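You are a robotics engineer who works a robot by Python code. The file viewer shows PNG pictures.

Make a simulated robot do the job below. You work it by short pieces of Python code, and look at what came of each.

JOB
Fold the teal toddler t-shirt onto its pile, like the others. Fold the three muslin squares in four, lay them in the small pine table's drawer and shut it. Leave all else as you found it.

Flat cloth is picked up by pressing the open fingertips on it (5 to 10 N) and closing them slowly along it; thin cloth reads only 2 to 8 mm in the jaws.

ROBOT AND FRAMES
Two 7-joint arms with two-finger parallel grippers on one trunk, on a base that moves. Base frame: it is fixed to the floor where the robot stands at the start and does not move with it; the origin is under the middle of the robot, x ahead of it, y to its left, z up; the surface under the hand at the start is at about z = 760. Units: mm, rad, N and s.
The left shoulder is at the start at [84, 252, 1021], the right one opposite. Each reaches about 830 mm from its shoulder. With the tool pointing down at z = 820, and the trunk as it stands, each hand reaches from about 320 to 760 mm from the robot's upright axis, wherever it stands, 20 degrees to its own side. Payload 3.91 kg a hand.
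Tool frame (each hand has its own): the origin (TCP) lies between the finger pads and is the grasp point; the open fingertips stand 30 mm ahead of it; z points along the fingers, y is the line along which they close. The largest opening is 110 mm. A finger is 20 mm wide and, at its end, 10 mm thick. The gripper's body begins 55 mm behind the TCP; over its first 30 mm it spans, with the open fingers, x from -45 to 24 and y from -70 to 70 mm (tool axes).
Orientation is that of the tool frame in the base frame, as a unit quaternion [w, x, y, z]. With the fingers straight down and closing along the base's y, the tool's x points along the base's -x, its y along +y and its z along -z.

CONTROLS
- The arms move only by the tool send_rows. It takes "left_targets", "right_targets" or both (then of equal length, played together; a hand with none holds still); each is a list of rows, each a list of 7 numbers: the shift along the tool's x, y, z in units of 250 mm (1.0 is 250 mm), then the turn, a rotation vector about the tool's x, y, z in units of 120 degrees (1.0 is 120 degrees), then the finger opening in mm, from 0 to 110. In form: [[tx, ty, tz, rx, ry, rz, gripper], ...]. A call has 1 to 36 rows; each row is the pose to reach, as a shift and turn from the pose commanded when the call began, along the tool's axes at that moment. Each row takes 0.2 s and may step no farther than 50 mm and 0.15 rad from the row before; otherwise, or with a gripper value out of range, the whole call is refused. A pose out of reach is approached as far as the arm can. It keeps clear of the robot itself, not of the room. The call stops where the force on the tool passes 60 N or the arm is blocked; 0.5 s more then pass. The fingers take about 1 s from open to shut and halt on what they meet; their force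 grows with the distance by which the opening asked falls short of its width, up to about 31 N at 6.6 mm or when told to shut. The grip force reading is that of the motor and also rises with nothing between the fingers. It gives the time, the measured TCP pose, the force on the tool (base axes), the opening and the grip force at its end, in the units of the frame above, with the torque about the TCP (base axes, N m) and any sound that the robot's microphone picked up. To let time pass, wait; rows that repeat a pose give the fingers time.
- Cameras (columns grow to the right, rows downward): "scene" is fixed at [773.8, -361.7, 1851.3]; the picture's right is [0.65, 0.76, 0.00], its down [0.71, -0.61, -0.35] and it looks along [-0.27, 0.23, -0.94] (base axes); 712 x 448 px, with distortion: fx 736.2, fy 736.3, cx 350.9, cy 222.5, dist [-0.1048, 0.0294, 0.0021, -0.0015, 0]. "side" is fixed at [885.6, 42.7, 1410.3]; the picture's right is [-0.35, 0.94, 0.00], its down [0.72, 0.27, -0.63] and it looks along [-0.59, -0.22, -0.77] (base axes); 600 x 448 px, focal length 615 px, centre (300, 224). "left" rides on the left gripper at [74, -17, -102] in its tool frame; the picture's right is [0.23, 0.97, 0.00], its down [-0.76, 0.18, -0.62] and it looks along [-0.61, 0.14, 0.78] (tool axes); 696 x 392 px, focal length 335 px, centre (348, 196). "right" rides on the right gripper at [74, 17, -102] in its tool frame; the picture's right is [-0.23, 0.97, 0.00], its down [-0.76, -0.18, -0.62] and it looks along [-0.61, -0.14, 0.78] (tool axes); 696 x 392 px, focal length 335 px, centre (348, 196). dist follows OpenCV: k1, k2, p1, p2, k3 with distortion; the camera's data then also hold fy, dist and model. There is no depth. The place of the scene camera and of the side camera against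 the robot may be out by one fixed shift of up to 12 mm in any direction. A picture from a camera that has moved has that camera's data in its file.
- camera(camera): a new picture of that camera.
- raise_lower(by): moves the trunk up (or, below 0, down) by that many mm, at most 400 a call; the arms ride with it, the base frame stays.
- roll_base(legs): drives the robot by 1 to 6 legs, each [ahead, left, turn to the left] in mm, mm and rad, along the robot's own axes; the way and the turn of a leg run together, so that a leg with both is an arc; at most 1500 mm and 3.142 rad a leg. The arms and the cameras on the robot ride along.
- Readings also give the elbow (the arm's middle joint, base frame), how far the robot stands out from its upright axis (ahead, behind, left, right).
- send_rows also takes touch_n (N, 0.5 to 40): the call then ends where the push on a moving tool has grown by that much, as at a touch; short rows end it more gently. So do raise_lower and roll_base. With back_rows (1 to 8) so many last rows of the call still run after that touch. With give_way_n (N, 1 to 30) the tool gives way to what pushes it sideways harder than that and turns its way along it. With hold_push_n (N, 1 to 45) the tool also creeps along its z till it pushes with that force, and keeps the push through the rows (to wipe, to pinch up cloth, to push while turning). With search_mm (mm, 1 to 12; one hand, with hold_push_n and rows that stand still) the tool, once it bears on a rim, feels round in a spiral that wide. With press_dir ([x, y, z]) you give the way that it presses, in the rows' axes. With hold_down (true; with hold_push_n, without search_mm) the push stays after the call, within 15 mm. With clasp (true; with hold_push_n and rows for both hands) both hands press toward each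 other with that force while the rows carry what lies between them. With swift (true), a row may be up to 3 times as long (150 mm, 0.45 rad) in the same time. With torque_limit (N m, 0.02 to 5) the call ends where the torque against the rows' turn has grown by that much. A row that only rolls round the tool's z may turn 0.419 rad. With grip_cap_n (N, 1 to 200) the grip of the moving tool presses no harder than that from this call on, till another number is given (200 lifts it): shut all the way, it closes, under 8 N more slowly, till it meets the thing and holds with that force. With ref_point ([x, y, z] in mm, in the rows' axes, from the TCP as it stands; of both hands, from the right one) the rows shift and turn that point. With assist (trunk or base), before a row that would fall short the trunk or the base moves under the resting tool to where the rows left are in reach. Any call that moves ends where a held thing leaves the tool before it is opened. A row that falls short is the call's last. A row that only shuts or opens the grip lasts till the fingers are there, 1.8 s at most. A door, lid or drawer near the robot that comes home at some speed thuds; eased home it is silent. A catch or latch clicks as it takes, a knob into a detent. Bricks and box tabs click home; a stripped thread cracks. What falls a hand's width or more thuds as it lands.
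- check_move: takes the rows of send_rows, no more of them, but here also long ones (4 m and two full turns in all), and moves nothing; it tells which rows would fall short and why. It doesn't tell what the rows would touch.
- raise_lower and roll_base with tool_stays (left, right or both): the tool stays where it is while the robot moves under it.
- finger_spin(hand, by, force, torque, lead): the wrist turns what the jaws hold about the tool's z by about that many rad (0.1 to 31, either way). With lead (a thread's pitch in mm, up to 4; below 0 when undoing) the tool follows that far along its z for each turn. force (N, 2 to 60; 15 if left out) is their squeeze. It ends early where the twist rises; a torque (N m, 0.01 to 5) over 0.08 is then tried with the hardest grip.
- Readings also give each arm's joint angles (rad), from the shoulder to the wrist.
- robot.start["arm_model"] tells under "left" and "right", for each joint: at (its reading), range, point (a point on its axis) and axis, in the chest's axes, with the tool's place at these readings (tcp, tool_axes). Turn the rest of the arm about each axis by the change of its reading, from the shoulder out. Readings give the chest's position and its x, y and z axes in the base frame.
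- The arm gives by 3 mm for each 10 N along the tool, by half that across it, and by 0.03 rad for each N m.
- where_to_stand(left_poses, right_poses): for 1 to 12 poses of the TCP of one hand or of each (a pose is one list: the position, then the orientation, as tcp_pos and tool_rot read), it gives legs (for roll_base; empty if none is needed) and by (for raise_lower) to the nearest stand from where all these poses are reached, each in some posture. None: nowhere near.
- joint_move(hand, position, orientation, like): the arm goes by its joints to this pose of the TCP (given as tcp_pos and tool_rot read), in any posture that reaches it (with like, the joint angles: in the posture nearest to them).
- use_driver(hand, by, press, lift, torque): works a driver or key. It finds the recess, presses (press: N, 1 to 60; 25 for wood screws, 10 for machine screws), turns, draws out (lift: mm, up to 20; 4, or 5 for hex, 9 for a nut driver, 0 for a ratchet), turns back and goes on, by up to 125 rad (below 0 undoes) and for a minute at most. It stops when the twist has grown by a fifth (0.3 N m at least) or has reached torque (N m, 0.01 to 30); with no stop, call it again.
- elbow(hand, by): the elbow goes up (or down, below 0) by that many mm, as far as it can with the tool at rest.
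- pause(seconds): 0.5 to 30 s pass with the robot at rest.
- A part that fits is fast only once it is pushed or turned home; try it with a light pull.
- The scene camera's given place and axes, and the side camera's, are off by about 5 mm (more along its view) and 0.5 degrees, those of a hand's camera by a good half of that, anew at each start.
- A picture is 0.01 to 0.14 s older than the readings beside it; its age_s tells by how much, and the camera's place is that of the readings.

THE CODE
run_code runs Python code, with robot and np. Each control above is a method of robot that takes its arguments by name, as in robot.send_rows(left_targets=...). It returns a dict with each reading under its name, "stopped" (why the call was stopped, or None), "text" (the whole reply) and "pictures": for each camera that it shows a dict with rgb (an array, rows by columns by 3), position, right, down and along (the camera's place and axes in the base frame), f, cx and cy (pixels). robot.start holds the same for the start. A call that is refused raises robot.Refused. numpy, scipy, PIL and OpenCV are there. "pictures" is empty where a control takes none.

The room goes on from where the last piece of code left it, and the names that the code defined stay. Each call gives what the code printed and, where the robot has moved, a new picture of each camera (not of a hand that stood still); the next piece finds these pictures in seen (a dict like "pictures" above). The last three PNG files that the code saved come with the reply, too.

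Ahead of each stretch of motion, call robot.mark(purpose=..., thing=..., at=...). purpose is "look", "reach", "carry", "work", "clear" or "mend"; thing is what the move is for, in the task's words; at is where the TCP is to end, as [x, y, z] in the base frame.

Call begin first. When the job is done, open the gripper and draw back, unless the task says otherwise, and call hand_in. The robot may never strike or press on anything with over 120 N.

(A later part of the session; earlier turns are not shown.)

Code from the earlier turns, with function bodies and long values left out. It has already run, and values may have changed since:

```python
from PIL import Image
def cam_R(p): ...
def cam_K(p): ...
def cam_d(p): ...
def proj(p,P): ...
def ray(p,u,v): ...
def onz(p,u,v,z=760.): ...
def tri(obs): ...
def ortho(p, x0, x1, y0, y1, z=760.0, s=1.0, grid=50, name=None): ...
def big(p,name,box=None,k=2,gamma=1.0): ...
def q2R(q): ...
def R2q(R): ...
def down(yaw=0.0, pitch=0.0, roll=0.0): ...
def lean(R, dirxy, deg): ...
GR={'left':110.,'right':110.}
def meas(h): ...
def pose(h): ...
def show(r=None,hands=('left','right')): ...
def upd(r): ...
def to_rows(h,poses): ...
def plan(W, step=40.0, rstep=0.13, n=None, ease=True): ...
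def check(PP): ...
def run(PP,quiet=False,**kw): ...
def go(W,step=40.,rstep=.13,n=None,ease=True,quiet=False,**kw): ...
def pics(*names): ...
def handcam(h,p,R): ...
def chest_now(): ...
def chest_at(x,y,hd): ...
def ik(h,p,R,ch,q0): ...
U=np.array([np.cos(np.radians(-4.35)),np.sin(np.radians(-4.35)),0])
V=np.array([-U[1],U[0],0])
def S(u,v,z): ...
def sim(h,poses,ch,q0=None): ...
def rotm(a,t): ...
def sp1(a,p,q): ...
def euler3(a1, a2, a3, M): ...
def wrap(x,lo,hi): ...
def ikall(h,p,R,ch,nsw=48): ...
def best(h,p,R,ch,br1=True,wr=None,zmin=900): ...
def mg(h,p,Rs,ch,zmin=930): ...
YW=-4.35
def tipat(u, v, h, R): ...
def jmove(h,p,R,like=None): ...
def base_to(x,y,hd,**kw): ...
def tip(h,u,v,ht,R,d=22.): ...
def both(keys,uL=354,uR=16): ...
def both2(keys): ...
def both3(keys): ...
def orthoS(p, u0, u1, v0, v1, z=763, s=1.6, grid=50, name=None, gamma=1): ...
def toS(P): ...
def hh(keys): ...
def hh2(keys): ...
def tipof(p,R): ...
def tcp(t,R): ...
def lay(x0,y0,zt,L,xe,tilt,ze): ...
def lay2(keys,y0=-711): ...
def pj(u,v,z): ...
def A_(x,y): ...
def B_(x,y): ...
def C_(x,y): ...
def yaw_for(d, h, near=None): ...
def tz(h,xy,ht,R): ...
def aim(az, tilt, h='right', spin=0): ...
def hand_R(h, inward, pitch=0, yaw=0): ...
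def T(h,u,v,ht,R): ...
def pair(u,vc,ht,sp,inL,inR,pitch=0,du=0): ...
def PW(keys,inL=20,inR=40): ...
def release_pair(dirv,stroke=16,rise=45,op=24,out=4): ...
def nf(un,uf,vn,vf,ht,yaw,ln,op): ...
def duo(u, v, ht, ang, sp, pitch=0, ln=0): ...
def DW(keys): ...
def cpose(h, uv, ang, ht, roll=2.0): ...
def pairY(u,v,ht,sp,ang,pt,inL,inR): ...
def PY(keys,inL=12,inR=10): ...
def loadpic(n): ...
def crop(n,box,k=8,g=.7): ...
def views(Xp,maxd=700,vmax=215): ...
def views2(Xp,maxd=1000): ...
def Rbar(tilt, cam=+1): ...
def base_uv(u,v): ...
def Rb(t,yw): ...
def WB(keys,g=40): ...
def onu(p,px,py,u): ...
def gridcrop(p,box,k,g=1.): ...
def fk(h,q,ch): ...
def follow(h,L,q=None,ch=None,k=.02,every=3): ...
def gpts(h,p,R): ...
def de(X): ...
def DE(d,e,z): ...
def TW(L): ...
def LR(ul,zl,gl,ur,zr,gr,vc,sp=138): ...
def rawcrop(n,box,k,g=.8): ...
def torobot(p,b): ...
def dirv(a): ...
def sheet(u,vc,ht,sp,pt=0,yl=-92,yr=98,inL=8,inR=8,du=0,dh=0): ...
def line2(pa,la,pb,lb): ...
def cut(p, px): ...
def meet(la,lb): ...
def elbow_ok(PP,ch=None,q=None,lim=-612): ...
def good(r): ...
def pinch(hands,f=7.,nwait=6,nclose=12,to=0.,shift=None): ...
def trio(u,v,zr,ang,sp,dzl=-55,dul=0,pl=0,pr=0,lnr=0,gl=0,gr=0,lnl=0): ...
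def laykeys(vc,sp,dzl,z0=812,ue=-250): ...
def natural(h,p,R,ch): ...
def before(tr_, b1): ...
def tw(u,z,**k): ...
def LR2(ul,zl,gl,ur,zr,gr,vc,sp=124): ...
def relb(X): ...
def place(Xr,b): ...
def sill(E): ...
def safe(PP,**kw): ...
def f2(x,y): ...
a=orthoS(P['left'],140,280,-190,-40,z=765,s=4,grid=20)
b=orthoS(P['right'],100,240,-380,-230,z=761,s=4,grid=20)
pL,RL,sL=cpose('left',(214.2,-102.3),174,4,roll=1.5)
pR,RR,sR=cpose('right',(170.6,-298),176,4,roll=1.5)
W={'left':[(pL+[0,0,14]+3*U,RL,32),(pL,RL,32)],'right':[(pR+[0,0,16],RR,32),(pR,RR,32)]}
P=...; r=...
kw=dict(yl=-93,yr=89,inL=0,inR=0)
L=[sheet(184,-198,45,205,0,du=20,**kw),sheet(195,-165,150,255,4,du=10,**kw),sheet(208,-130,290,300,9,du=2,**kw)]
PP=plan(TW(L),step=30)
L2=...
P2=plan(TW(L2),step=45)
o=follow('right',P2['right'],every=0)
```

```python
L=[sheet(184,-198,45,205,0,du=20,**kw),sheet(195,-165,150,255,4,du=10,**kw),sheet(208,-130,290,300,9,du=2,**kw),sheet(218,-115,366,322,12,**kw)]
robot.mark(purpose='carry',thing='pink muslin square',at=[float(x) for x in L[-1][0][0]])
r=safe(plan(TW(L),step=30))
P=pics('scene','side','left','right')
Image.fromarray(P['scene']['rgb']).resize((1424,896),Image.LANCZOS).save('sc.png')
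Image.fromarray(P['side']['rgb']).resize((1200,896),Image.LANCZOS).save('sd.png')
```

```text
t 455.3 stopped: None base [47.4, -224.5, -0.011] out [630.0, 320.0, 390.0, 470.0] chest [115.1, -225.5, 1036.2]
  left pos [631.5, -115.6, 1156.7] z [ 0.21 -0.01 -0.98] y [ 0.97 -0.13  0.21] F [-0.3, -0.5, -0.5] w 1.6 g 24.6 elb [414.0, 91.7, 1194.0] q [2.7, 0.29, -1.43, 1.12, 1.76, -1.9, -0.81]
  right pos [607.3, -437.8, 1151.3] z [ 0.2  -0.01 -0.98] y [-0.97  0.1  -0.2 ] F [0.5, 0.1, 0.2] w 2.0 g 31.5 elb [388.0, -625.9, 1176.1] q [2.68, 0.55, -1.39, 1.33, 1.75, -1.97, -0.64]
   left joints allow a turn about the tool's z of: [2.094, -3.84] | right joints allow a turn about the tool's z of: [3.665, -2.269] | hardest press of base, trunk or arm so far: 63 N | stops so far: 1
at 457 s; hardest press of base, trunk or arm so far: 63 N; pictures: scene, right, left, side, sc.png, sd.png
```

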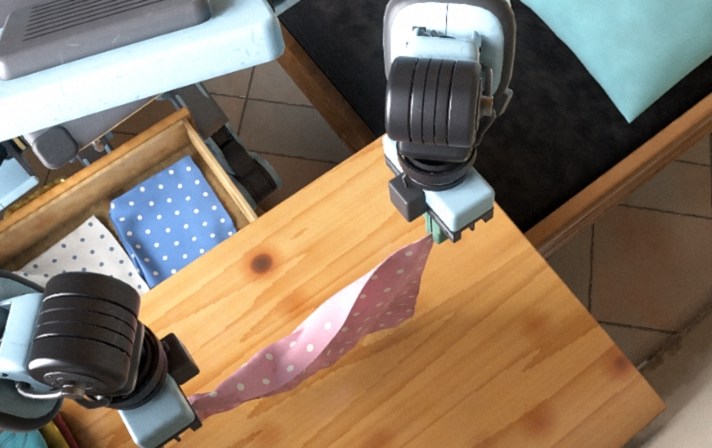

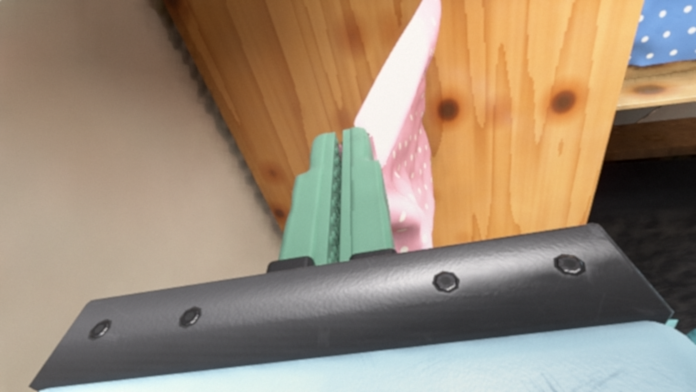

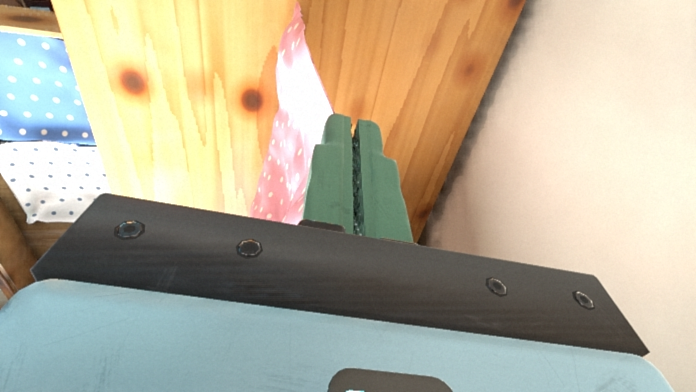

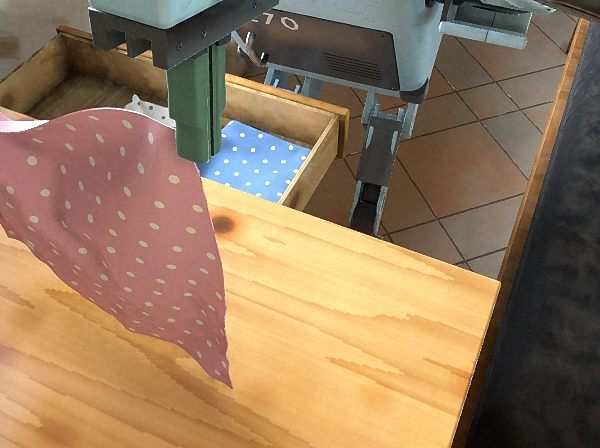

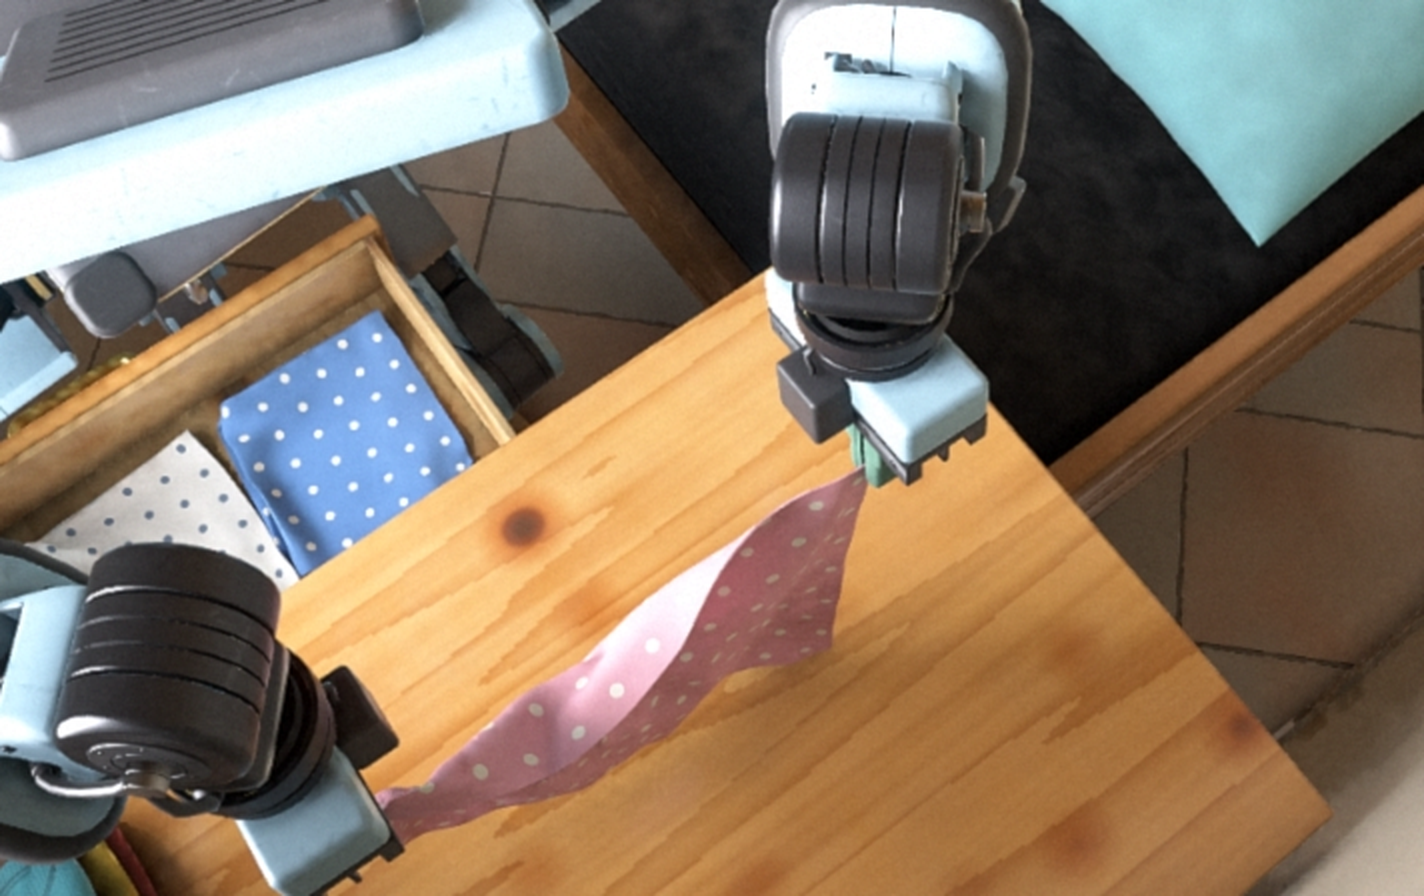

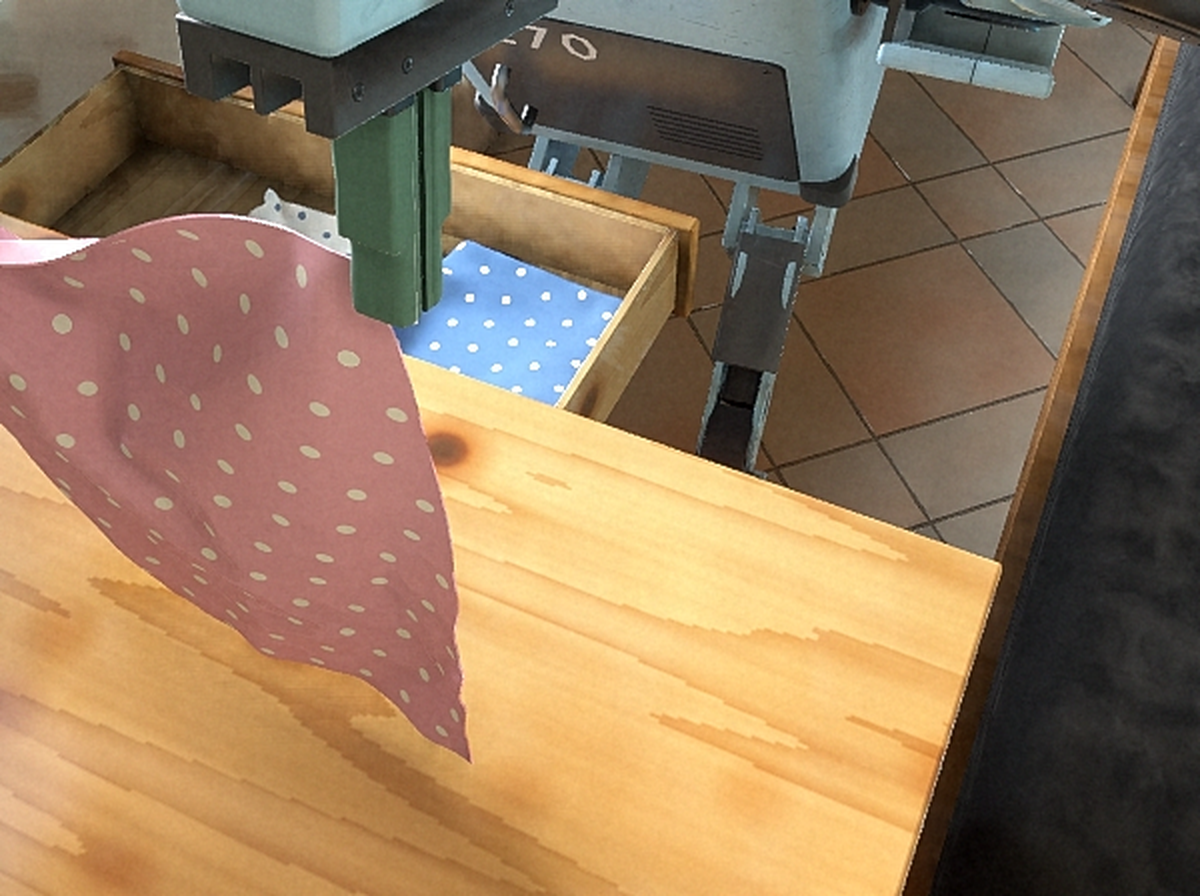

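```python
X,e=tri([(P['scene'],416-.25,324-.25),(P['side'],235-.25,381.5-.25)]); print('bottom-left',toS(X),e)
X,e=tri([(P['scene'],817/2-.25,506/2-.25),(P['side'],348/2-.25,359/2-.25)]); print('dot?',toS(X),e)
for h in('left','right'):
    p,R=meas(h); t=tipof(p,R); print(h,toS(t),proj(P['scene'],t)[0]*2,proj(P['side'],t)[0]*2)
im=orthoS(P['scene'],120,300,-320,90,z=1125,s=3,grid=20,name='o.png')
```

```text
bottom-left [227.58588217  32.97177661 787.83582202] [array([-1.1, -6.1]), array([-6.6,  5.6])]
dot? [ 208.04372232    8.97460849 1083.52723236] [array([0.2, 1.8]), array([ 2.2, -1.6])]
left [ 217.97821242   45.11425985 1127.3664292 ] [889.02999951 458.89587895] [409.31061558 315.96761537]
right [ 218.03249121 -277.98110717 1121.91315199] [367.40071735 832.01984946] [-290.56843137   86.38456244]
at 457 s; hardest press of base, trunk or arm so far: 63 N; pictures: o.png
```

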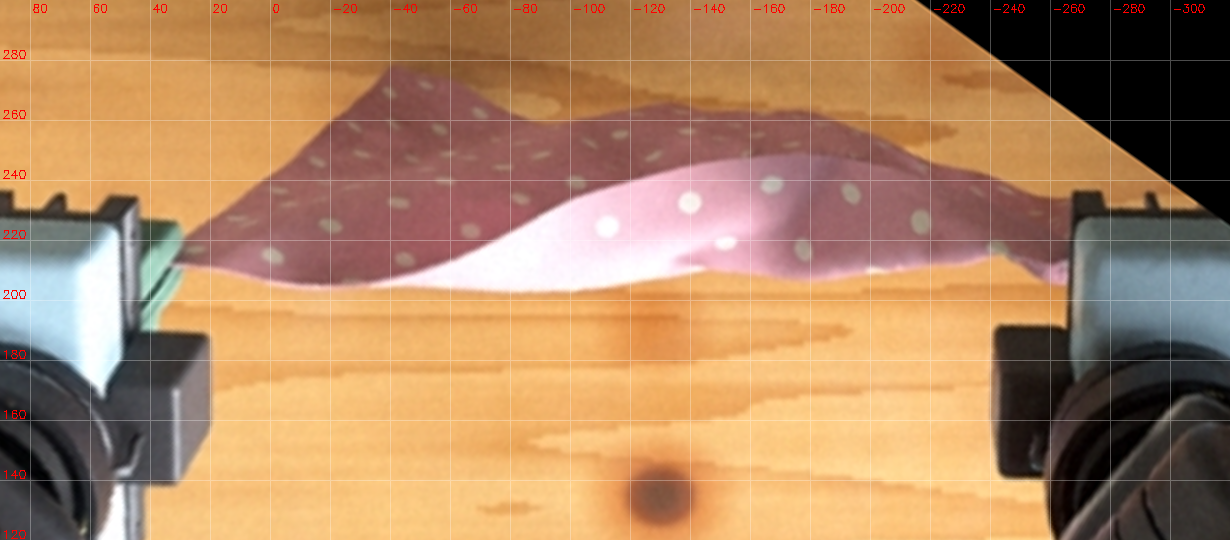

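```python
kw=dict(yl=-92,yr=88,inL=0,inR=0)
L=[sheet(255,-115,356,337,16,**kw)]
robot.mark(purpose='work',thing='pink muslin square',at=[float(x) for x in L[-1][0][0]])
r=safe(plan(TW(L),step=12))
P=pics('scene','side')
im=orthoS(P['scene'],150,330,-320,90,z=1115,s=3,grid=20,name='o.png')
```

```text
t 459.6 stopped: None base [47.4, -224.5, -0.011] out [660.0, 320.0, 380.0, 470.0] chest [114.8, -225.3, 1036.2]
  left pos [666.0, -110.3, 1145.3] z [ 0.28 -0.02 -0.96] y [ 0.95 -0.11  0.28] F [-0.4, -0.6, -0.5] w 1.6 g 25.4 elb [420.0, 86.9, 1185.0] q [2.67, 0.28, -1.44, 1.06, 1.68, -1.82, -0.87]
  right pos [641.1, -445.6, 1145.4] z [ 0.28 -0.02 -0.96] y [-0.95  0.11 -0.28] F [0.4, 0.3, 0.3] w 2.0 g 30.9 elb [393.1, -623.1, 1170.9] q [2.66, 0.53, -1.4, 1.28, 1.65, -1.89, -0.7]
   left joints allow a turn about the tool's z of: [2.094, -3.84] | right joints allow a turn about the tool's z of: [3.665, -2.269] | hardest press of base, trunk or arm so far: 63 N | stops so far: 1
at 461 s; hardest press of base, trunk or arm so far: 63 N; pictures: scene, right, left, side, o.png
```

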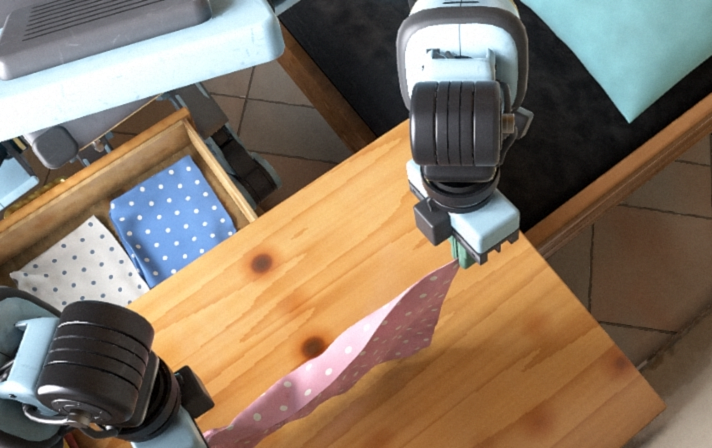

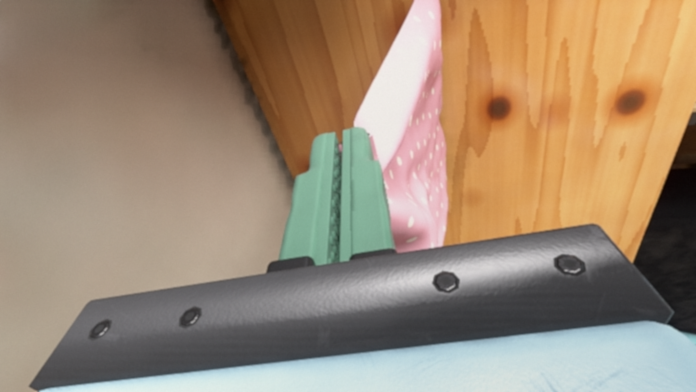

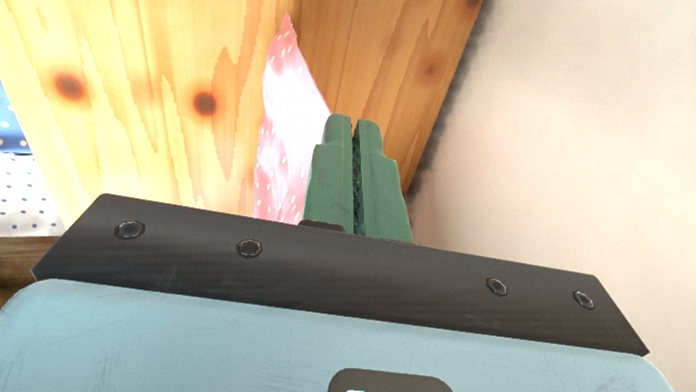

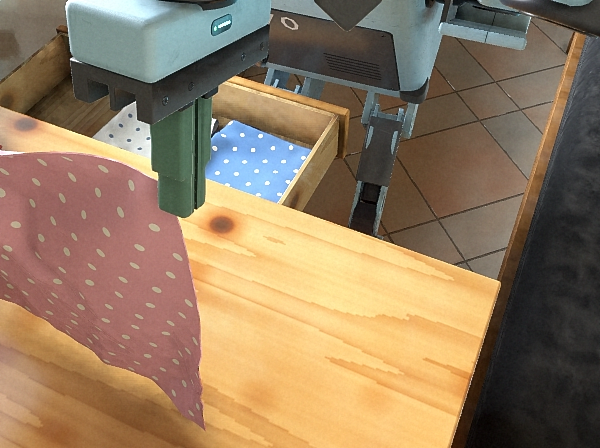

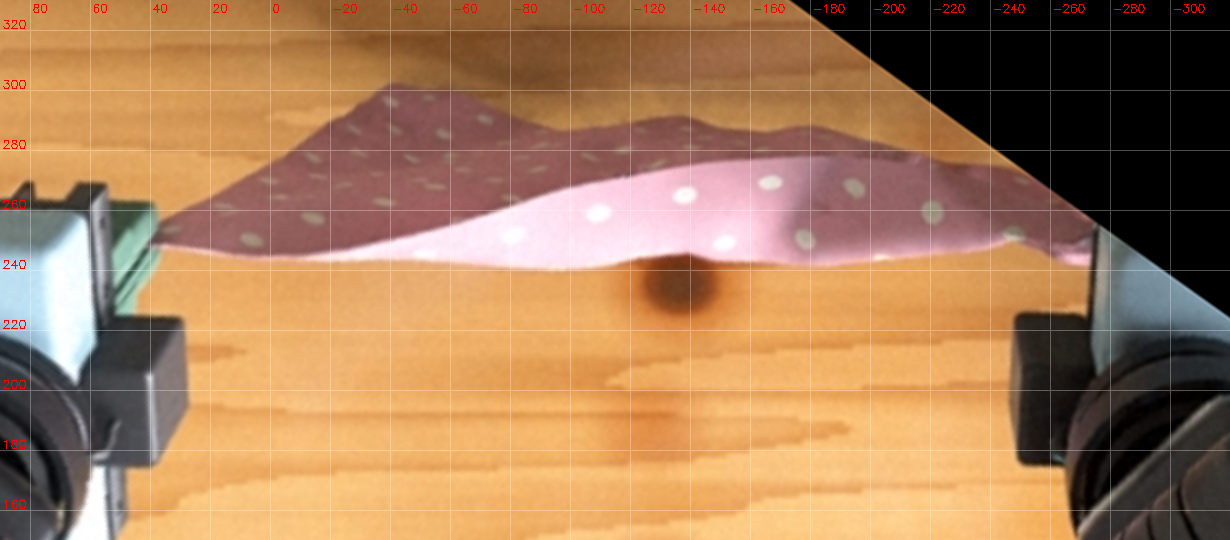

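```python
L=[sheet(252,-115,340,343,16,**kw),sheet(241,-115,320,345,15,**kw)]
r=safe(plan(TW(L),step=14))
P=pics('scene','side')
im=orthoS(P['scene'],150,330,-320,90,z=1080,s=3,grid=20,name='o.png')
Image.fromarray(P['side']['rgb']).resize((1200,896),Image.LANCZOS).save('sd.png')
```

```text
t 464.3 stopped: None base [47.4, -224.5, -0.011] out [650.0, 320.0, 410.0, 490.0] chest [115.1, -225.3, 1035.9]
  left pos [652.8, -104.1, 1109.8] z [ 0.26 -0.02 -0.97] y [ 0.96 -0.11  0.26] F [-0.2, -0.7, -0.5] w 1.6 g 25.3 elb [420.9, 116.1, 1169.0] q [2.63, 0.36, -1.46, 1.24, 1.7, -1.78, -0.77]
  right pos [627.6, -448.3, 1109.3] z [ 0.26 -0.02 -0.96] y [-0.96  0.11 -0.26] F [0.6, 0.4, 0.5] w 2.0 g 31.2 elb [389.0, -644.9, 1153.0] q [2.62, 0.61, -1.42, 1.43, 1.67, -1.86, -0.62]
   left joints allow a turn about the tool's z of: [2.094, -3.84] | right joints allow a turn about the tool's z of: [3.665, -2.269] | hardest press of base, trunk or arm so far: 63 N | stops so far: 1
at 465 s; hardest press of base, trunk or arm so far: 63 N; pictures: scene, right, left, side, o.png, sd.png
```

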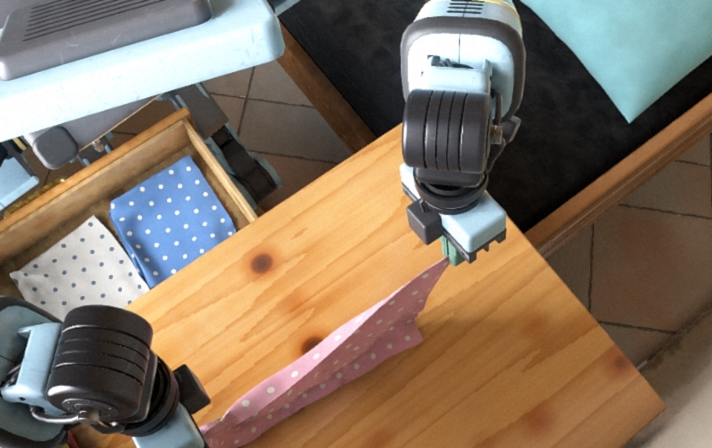

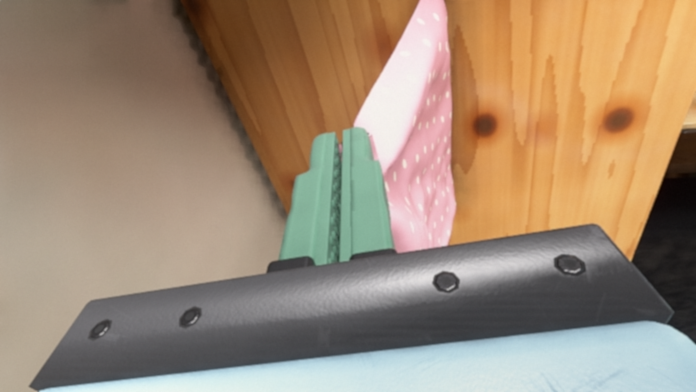

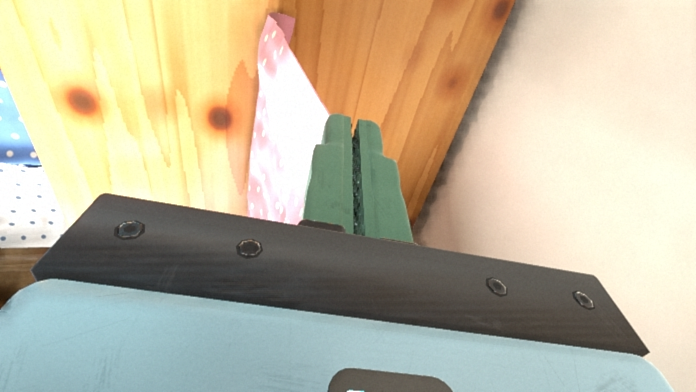

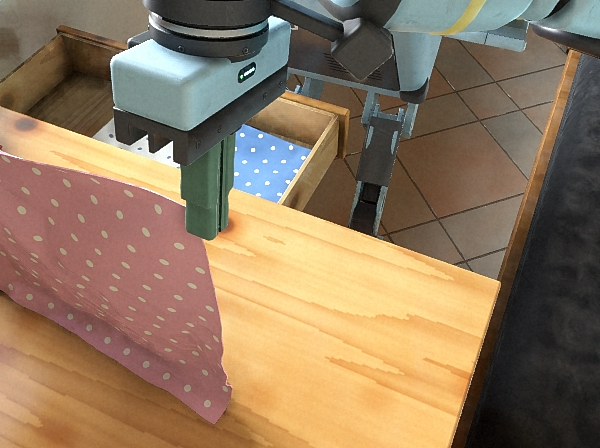

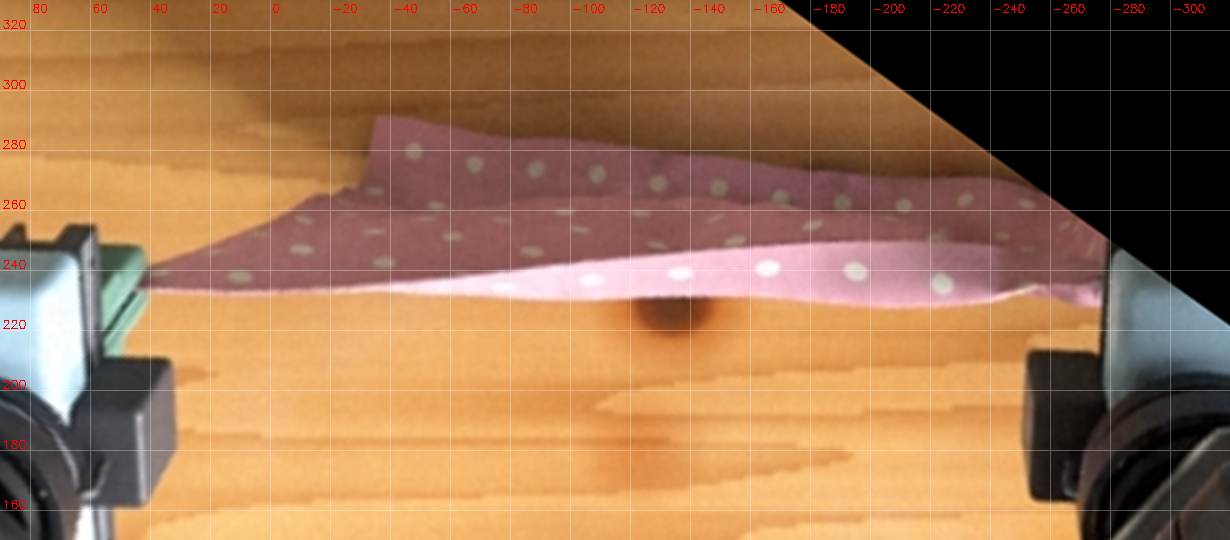

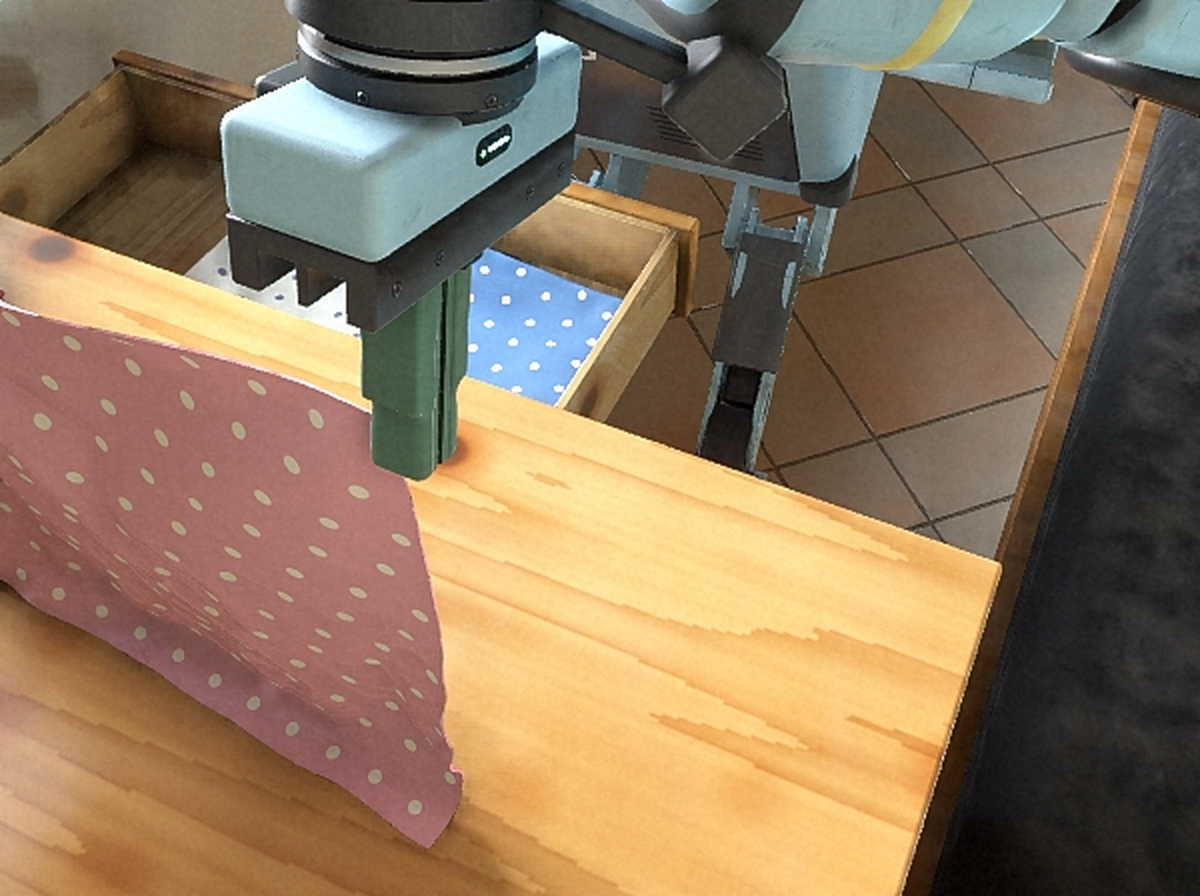

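```python
L=[sheet(150,-115,260,347,10,**kw),sheet(26,-115,214,347,5,**kw)]
robot.mark(purpose='work',thing='pink muslin square',at=[float(x) for x in L[-1][0][0]])
r=safe(plan(TW(L),step=24))
P=pics('scene','side','left','right')
a=orthoS(P['scene'],-40,280,-330,100,z=762,s=2.4,grid=20,name='o.png')
a=orthoS(P['side'],-40,280,-330,100,z=762,s=2.4,grid=20,name='o2.png')
```

```text
t 468.6 stopped: None base [47.4, -224.5, -0.011] out [450.0, 320.0, 500.0, 570.0] chest [115.1, -225.4, 1035.8]
  left pos [444.1, -87.6, 1004.8] z [ 0.09 -0.01 -1.  ] y [ 0.99 -0.11  0.09] F [-0.2, -1.3, -0.5] w 1.6 g 25.2 elb [388.1, 214.0, 1131.7] q [2.55, 0.69, -1.41, 2.15, 1.95, -1.72, -0.16]
  right pos [419.3, -433.8, 1003.4] z [ 0.1  -0.01 -1.  ] y [-0.99  0.11 -0.1 ] F [0.8, 0.6, 0.4] w 2.0 g 31.2 elb [339.0, -724.1, 1111.1] q [2.53, 0.91, -1.35, 2.28, 1.98, -1.78, -0.03]
   left joints allow a turn about the tool's z of: [2.793, -3.316] | right joints allow a turn about the tool's z of: [3.142, -2.967] | hardest press of base, trunk or arm so far: 63 N | stops so far: 1
at 469 s; hardest press of base, trunk or arm so far: 63 N; pictures: scene, right, left, side, o.png, o2.png
```

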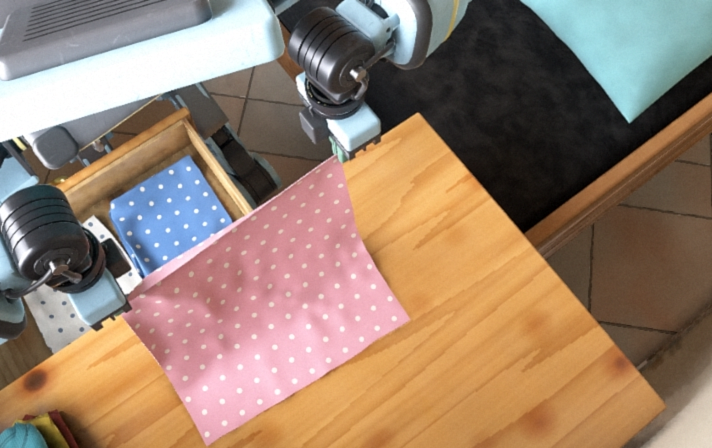

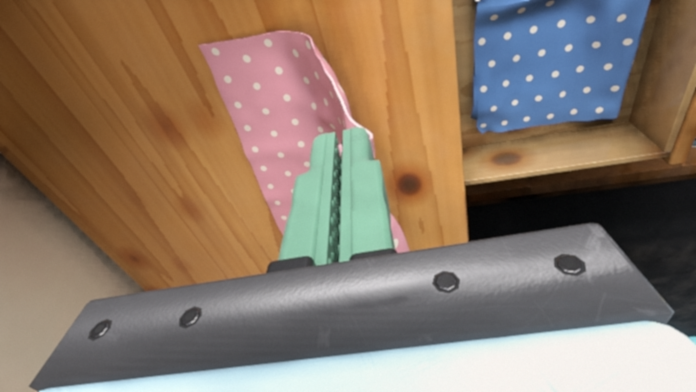

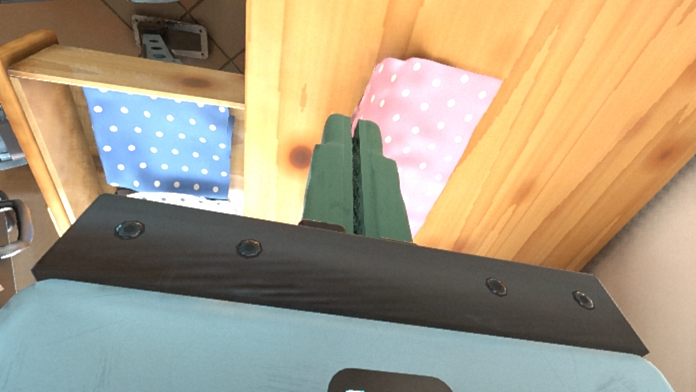

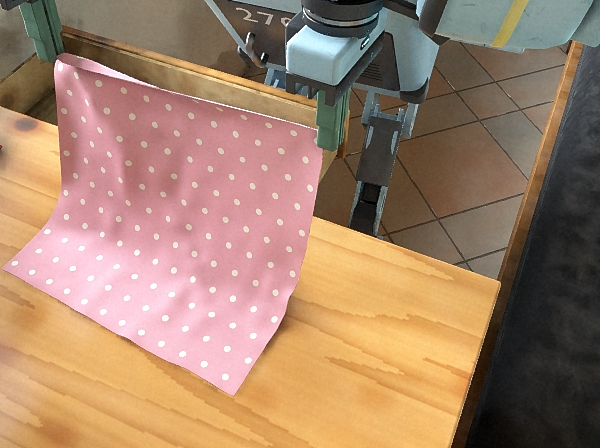

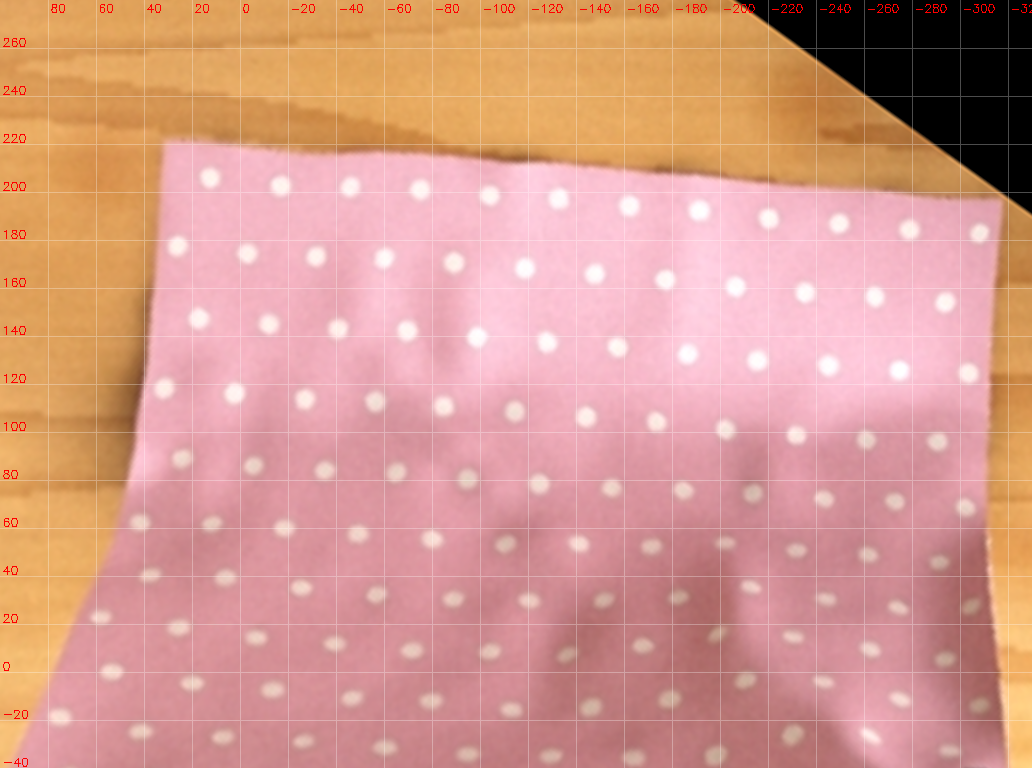

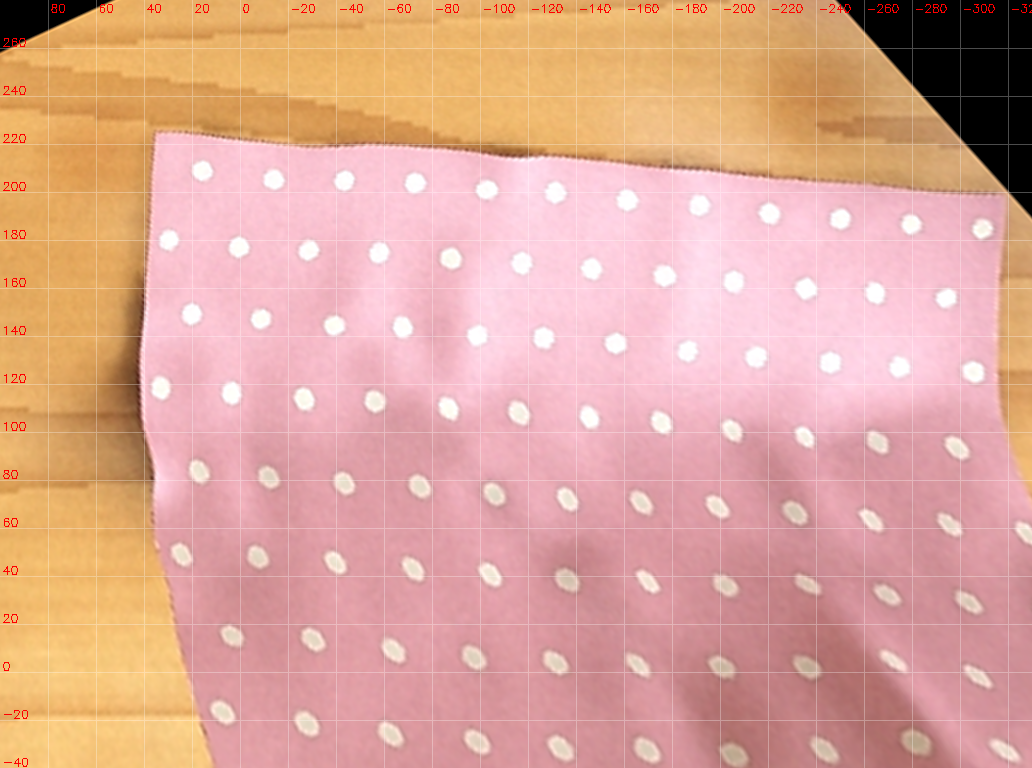

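```python
a=orthoS(P['left'],100,260,-60,90,z=765,s=4,grid=20)
b=orthoS(P['right'],100,260,-360,-210,z=761,s=4,grid=20)
Image.fromarray(np.hstack([a,b])).save('o.png')
Image.fromarray(P['side']['rgb'][:330,:400]).resize((1200,990),Image.LANCZOS).save('sd.png')
for h in('left','right'):
    p,R=meas(h); t=tipof(p,R); print(h,toS(t),proj(P['side'],t)[0]*3)
```

```text
left [ 25.37961818  58.71959617 974.91944977] [991.32656527 444.59659095]
right [  27.11821782 -288.23670131  973.53878079] [168.57268248 190.07347975]
at 469 s; hardest press of base, trunk or arm so far: 63 N; pictures: o.png, sd.png
```

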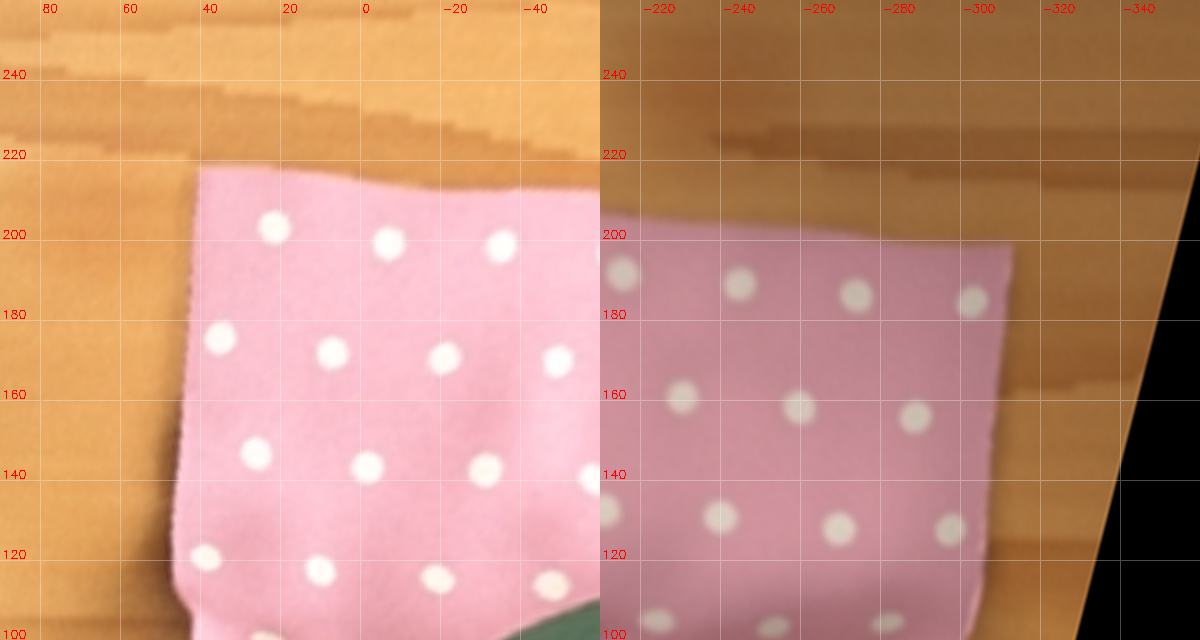

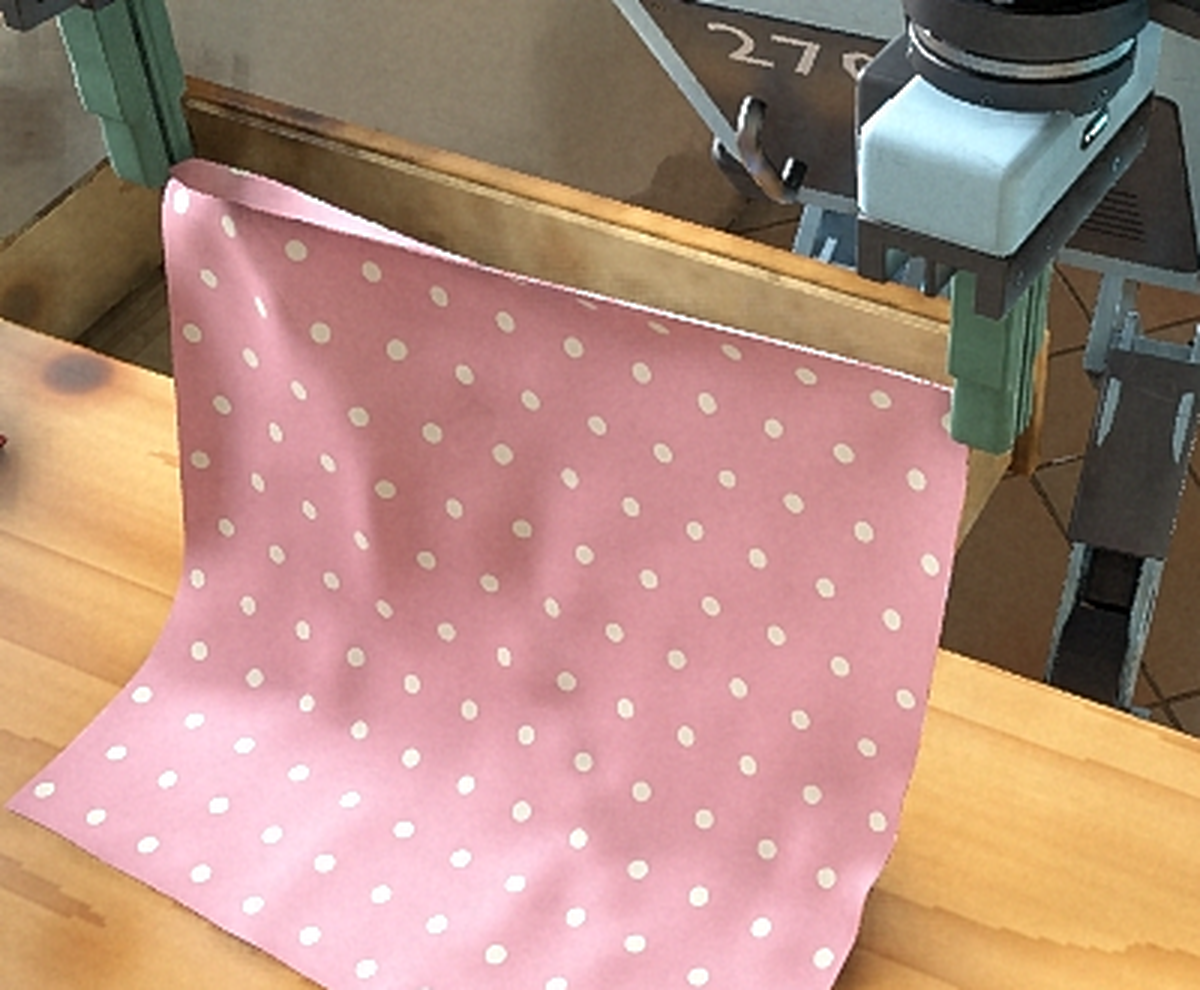

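```python
cL=np.array([218.5,40.5]); cR=np.array([199.,-313.])
ang=np.degrees(np.arctan2(-(cL-cR)[0],(cL-cR)[1])); print(ang)
aa=np.array([np.cos(np.radians(ang)),np.sin(np.radians(ang))]); bb=np.array([-aa[1],aa[0]]); A3=aa[0]*U+aa[1]*V; B3=bb[0]*U+bb[1]*V
def sheet2(d,ht,pt,dl=0,oL=0,oR=7,hl=0):
    RL=lean(down(YW-92+ang),A3,pt); RR=lean(down(YW+88+ang),A3,pt)
    l=cL+(d+dl)*aa-oL*bb; r_=cR+d*aa+oR*bb
    return (T('left',l[0],l[1],ht+hl,RL),RL,0),(T('right',r_[0],r_[1],ht,RR),RR,0)
L=[sheet2(-166,172,0),sheet2(-106,137,-6),sheet2(-58,74,-15),sheet2(-42,34,-21)]
robot.mark(purpose='work',thing='pink muslin square',at=[float(x) for x in L[-1][0][0]])
r=safe(plan(TW(L),step=22))
P=pics('scene','side','left','right')
a=orthoS(P['scene'],-40,280,-330,100,z=775,s=2.4,grid=20,name='o.png')
a=orthoS(P['side'],-40,280,-330,100,z=775,s=2.4,grid=20,name='o2.png')
```

```text
-3.1573875908462687
t 472.5 stopped: None base [47.4, -224.5, -0.011] out [680.0, 320.0, 390.0, 520.0] chest [115.0, -225.3, 1035.9]
  left pos [606.7, -115.9, 822.7] z [-0.36  0.05 -0.93] y [ 0.92 -0.16 -0.36] F [-0.4, -0.9, -0.4] w 1.6 g 24.8 elb [459.8, 96.1, 1021.9] q [2.17, 0.3, -1.65, 1.2, 1.85, -1.76, -0.82]
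  right pos [563.1, -460.2, 821.9] z [-0.35  0.04 -0.93] y [-0.92  0.15  0.35] F [0.5, -0.1, 0.2] w 2.0 g 31.3 elb [400.0, -673.8, 1015.7] q [2.14, 0.71, -1.61, 1.54, 1.85, -1.73, -0.57]
   left joints allow a turn about the tool's z of: [2.094, -4.189] | right joints allow a turn about the tool's z of: [3.665, -2.443] | hardest press of base, trunk or arm so far: 63 N | stops so far: 1
at 473 s; hardest press of base, trunk or arm so far: 63 N; pictures: scene, right, left, side, o.png, o2.png
```

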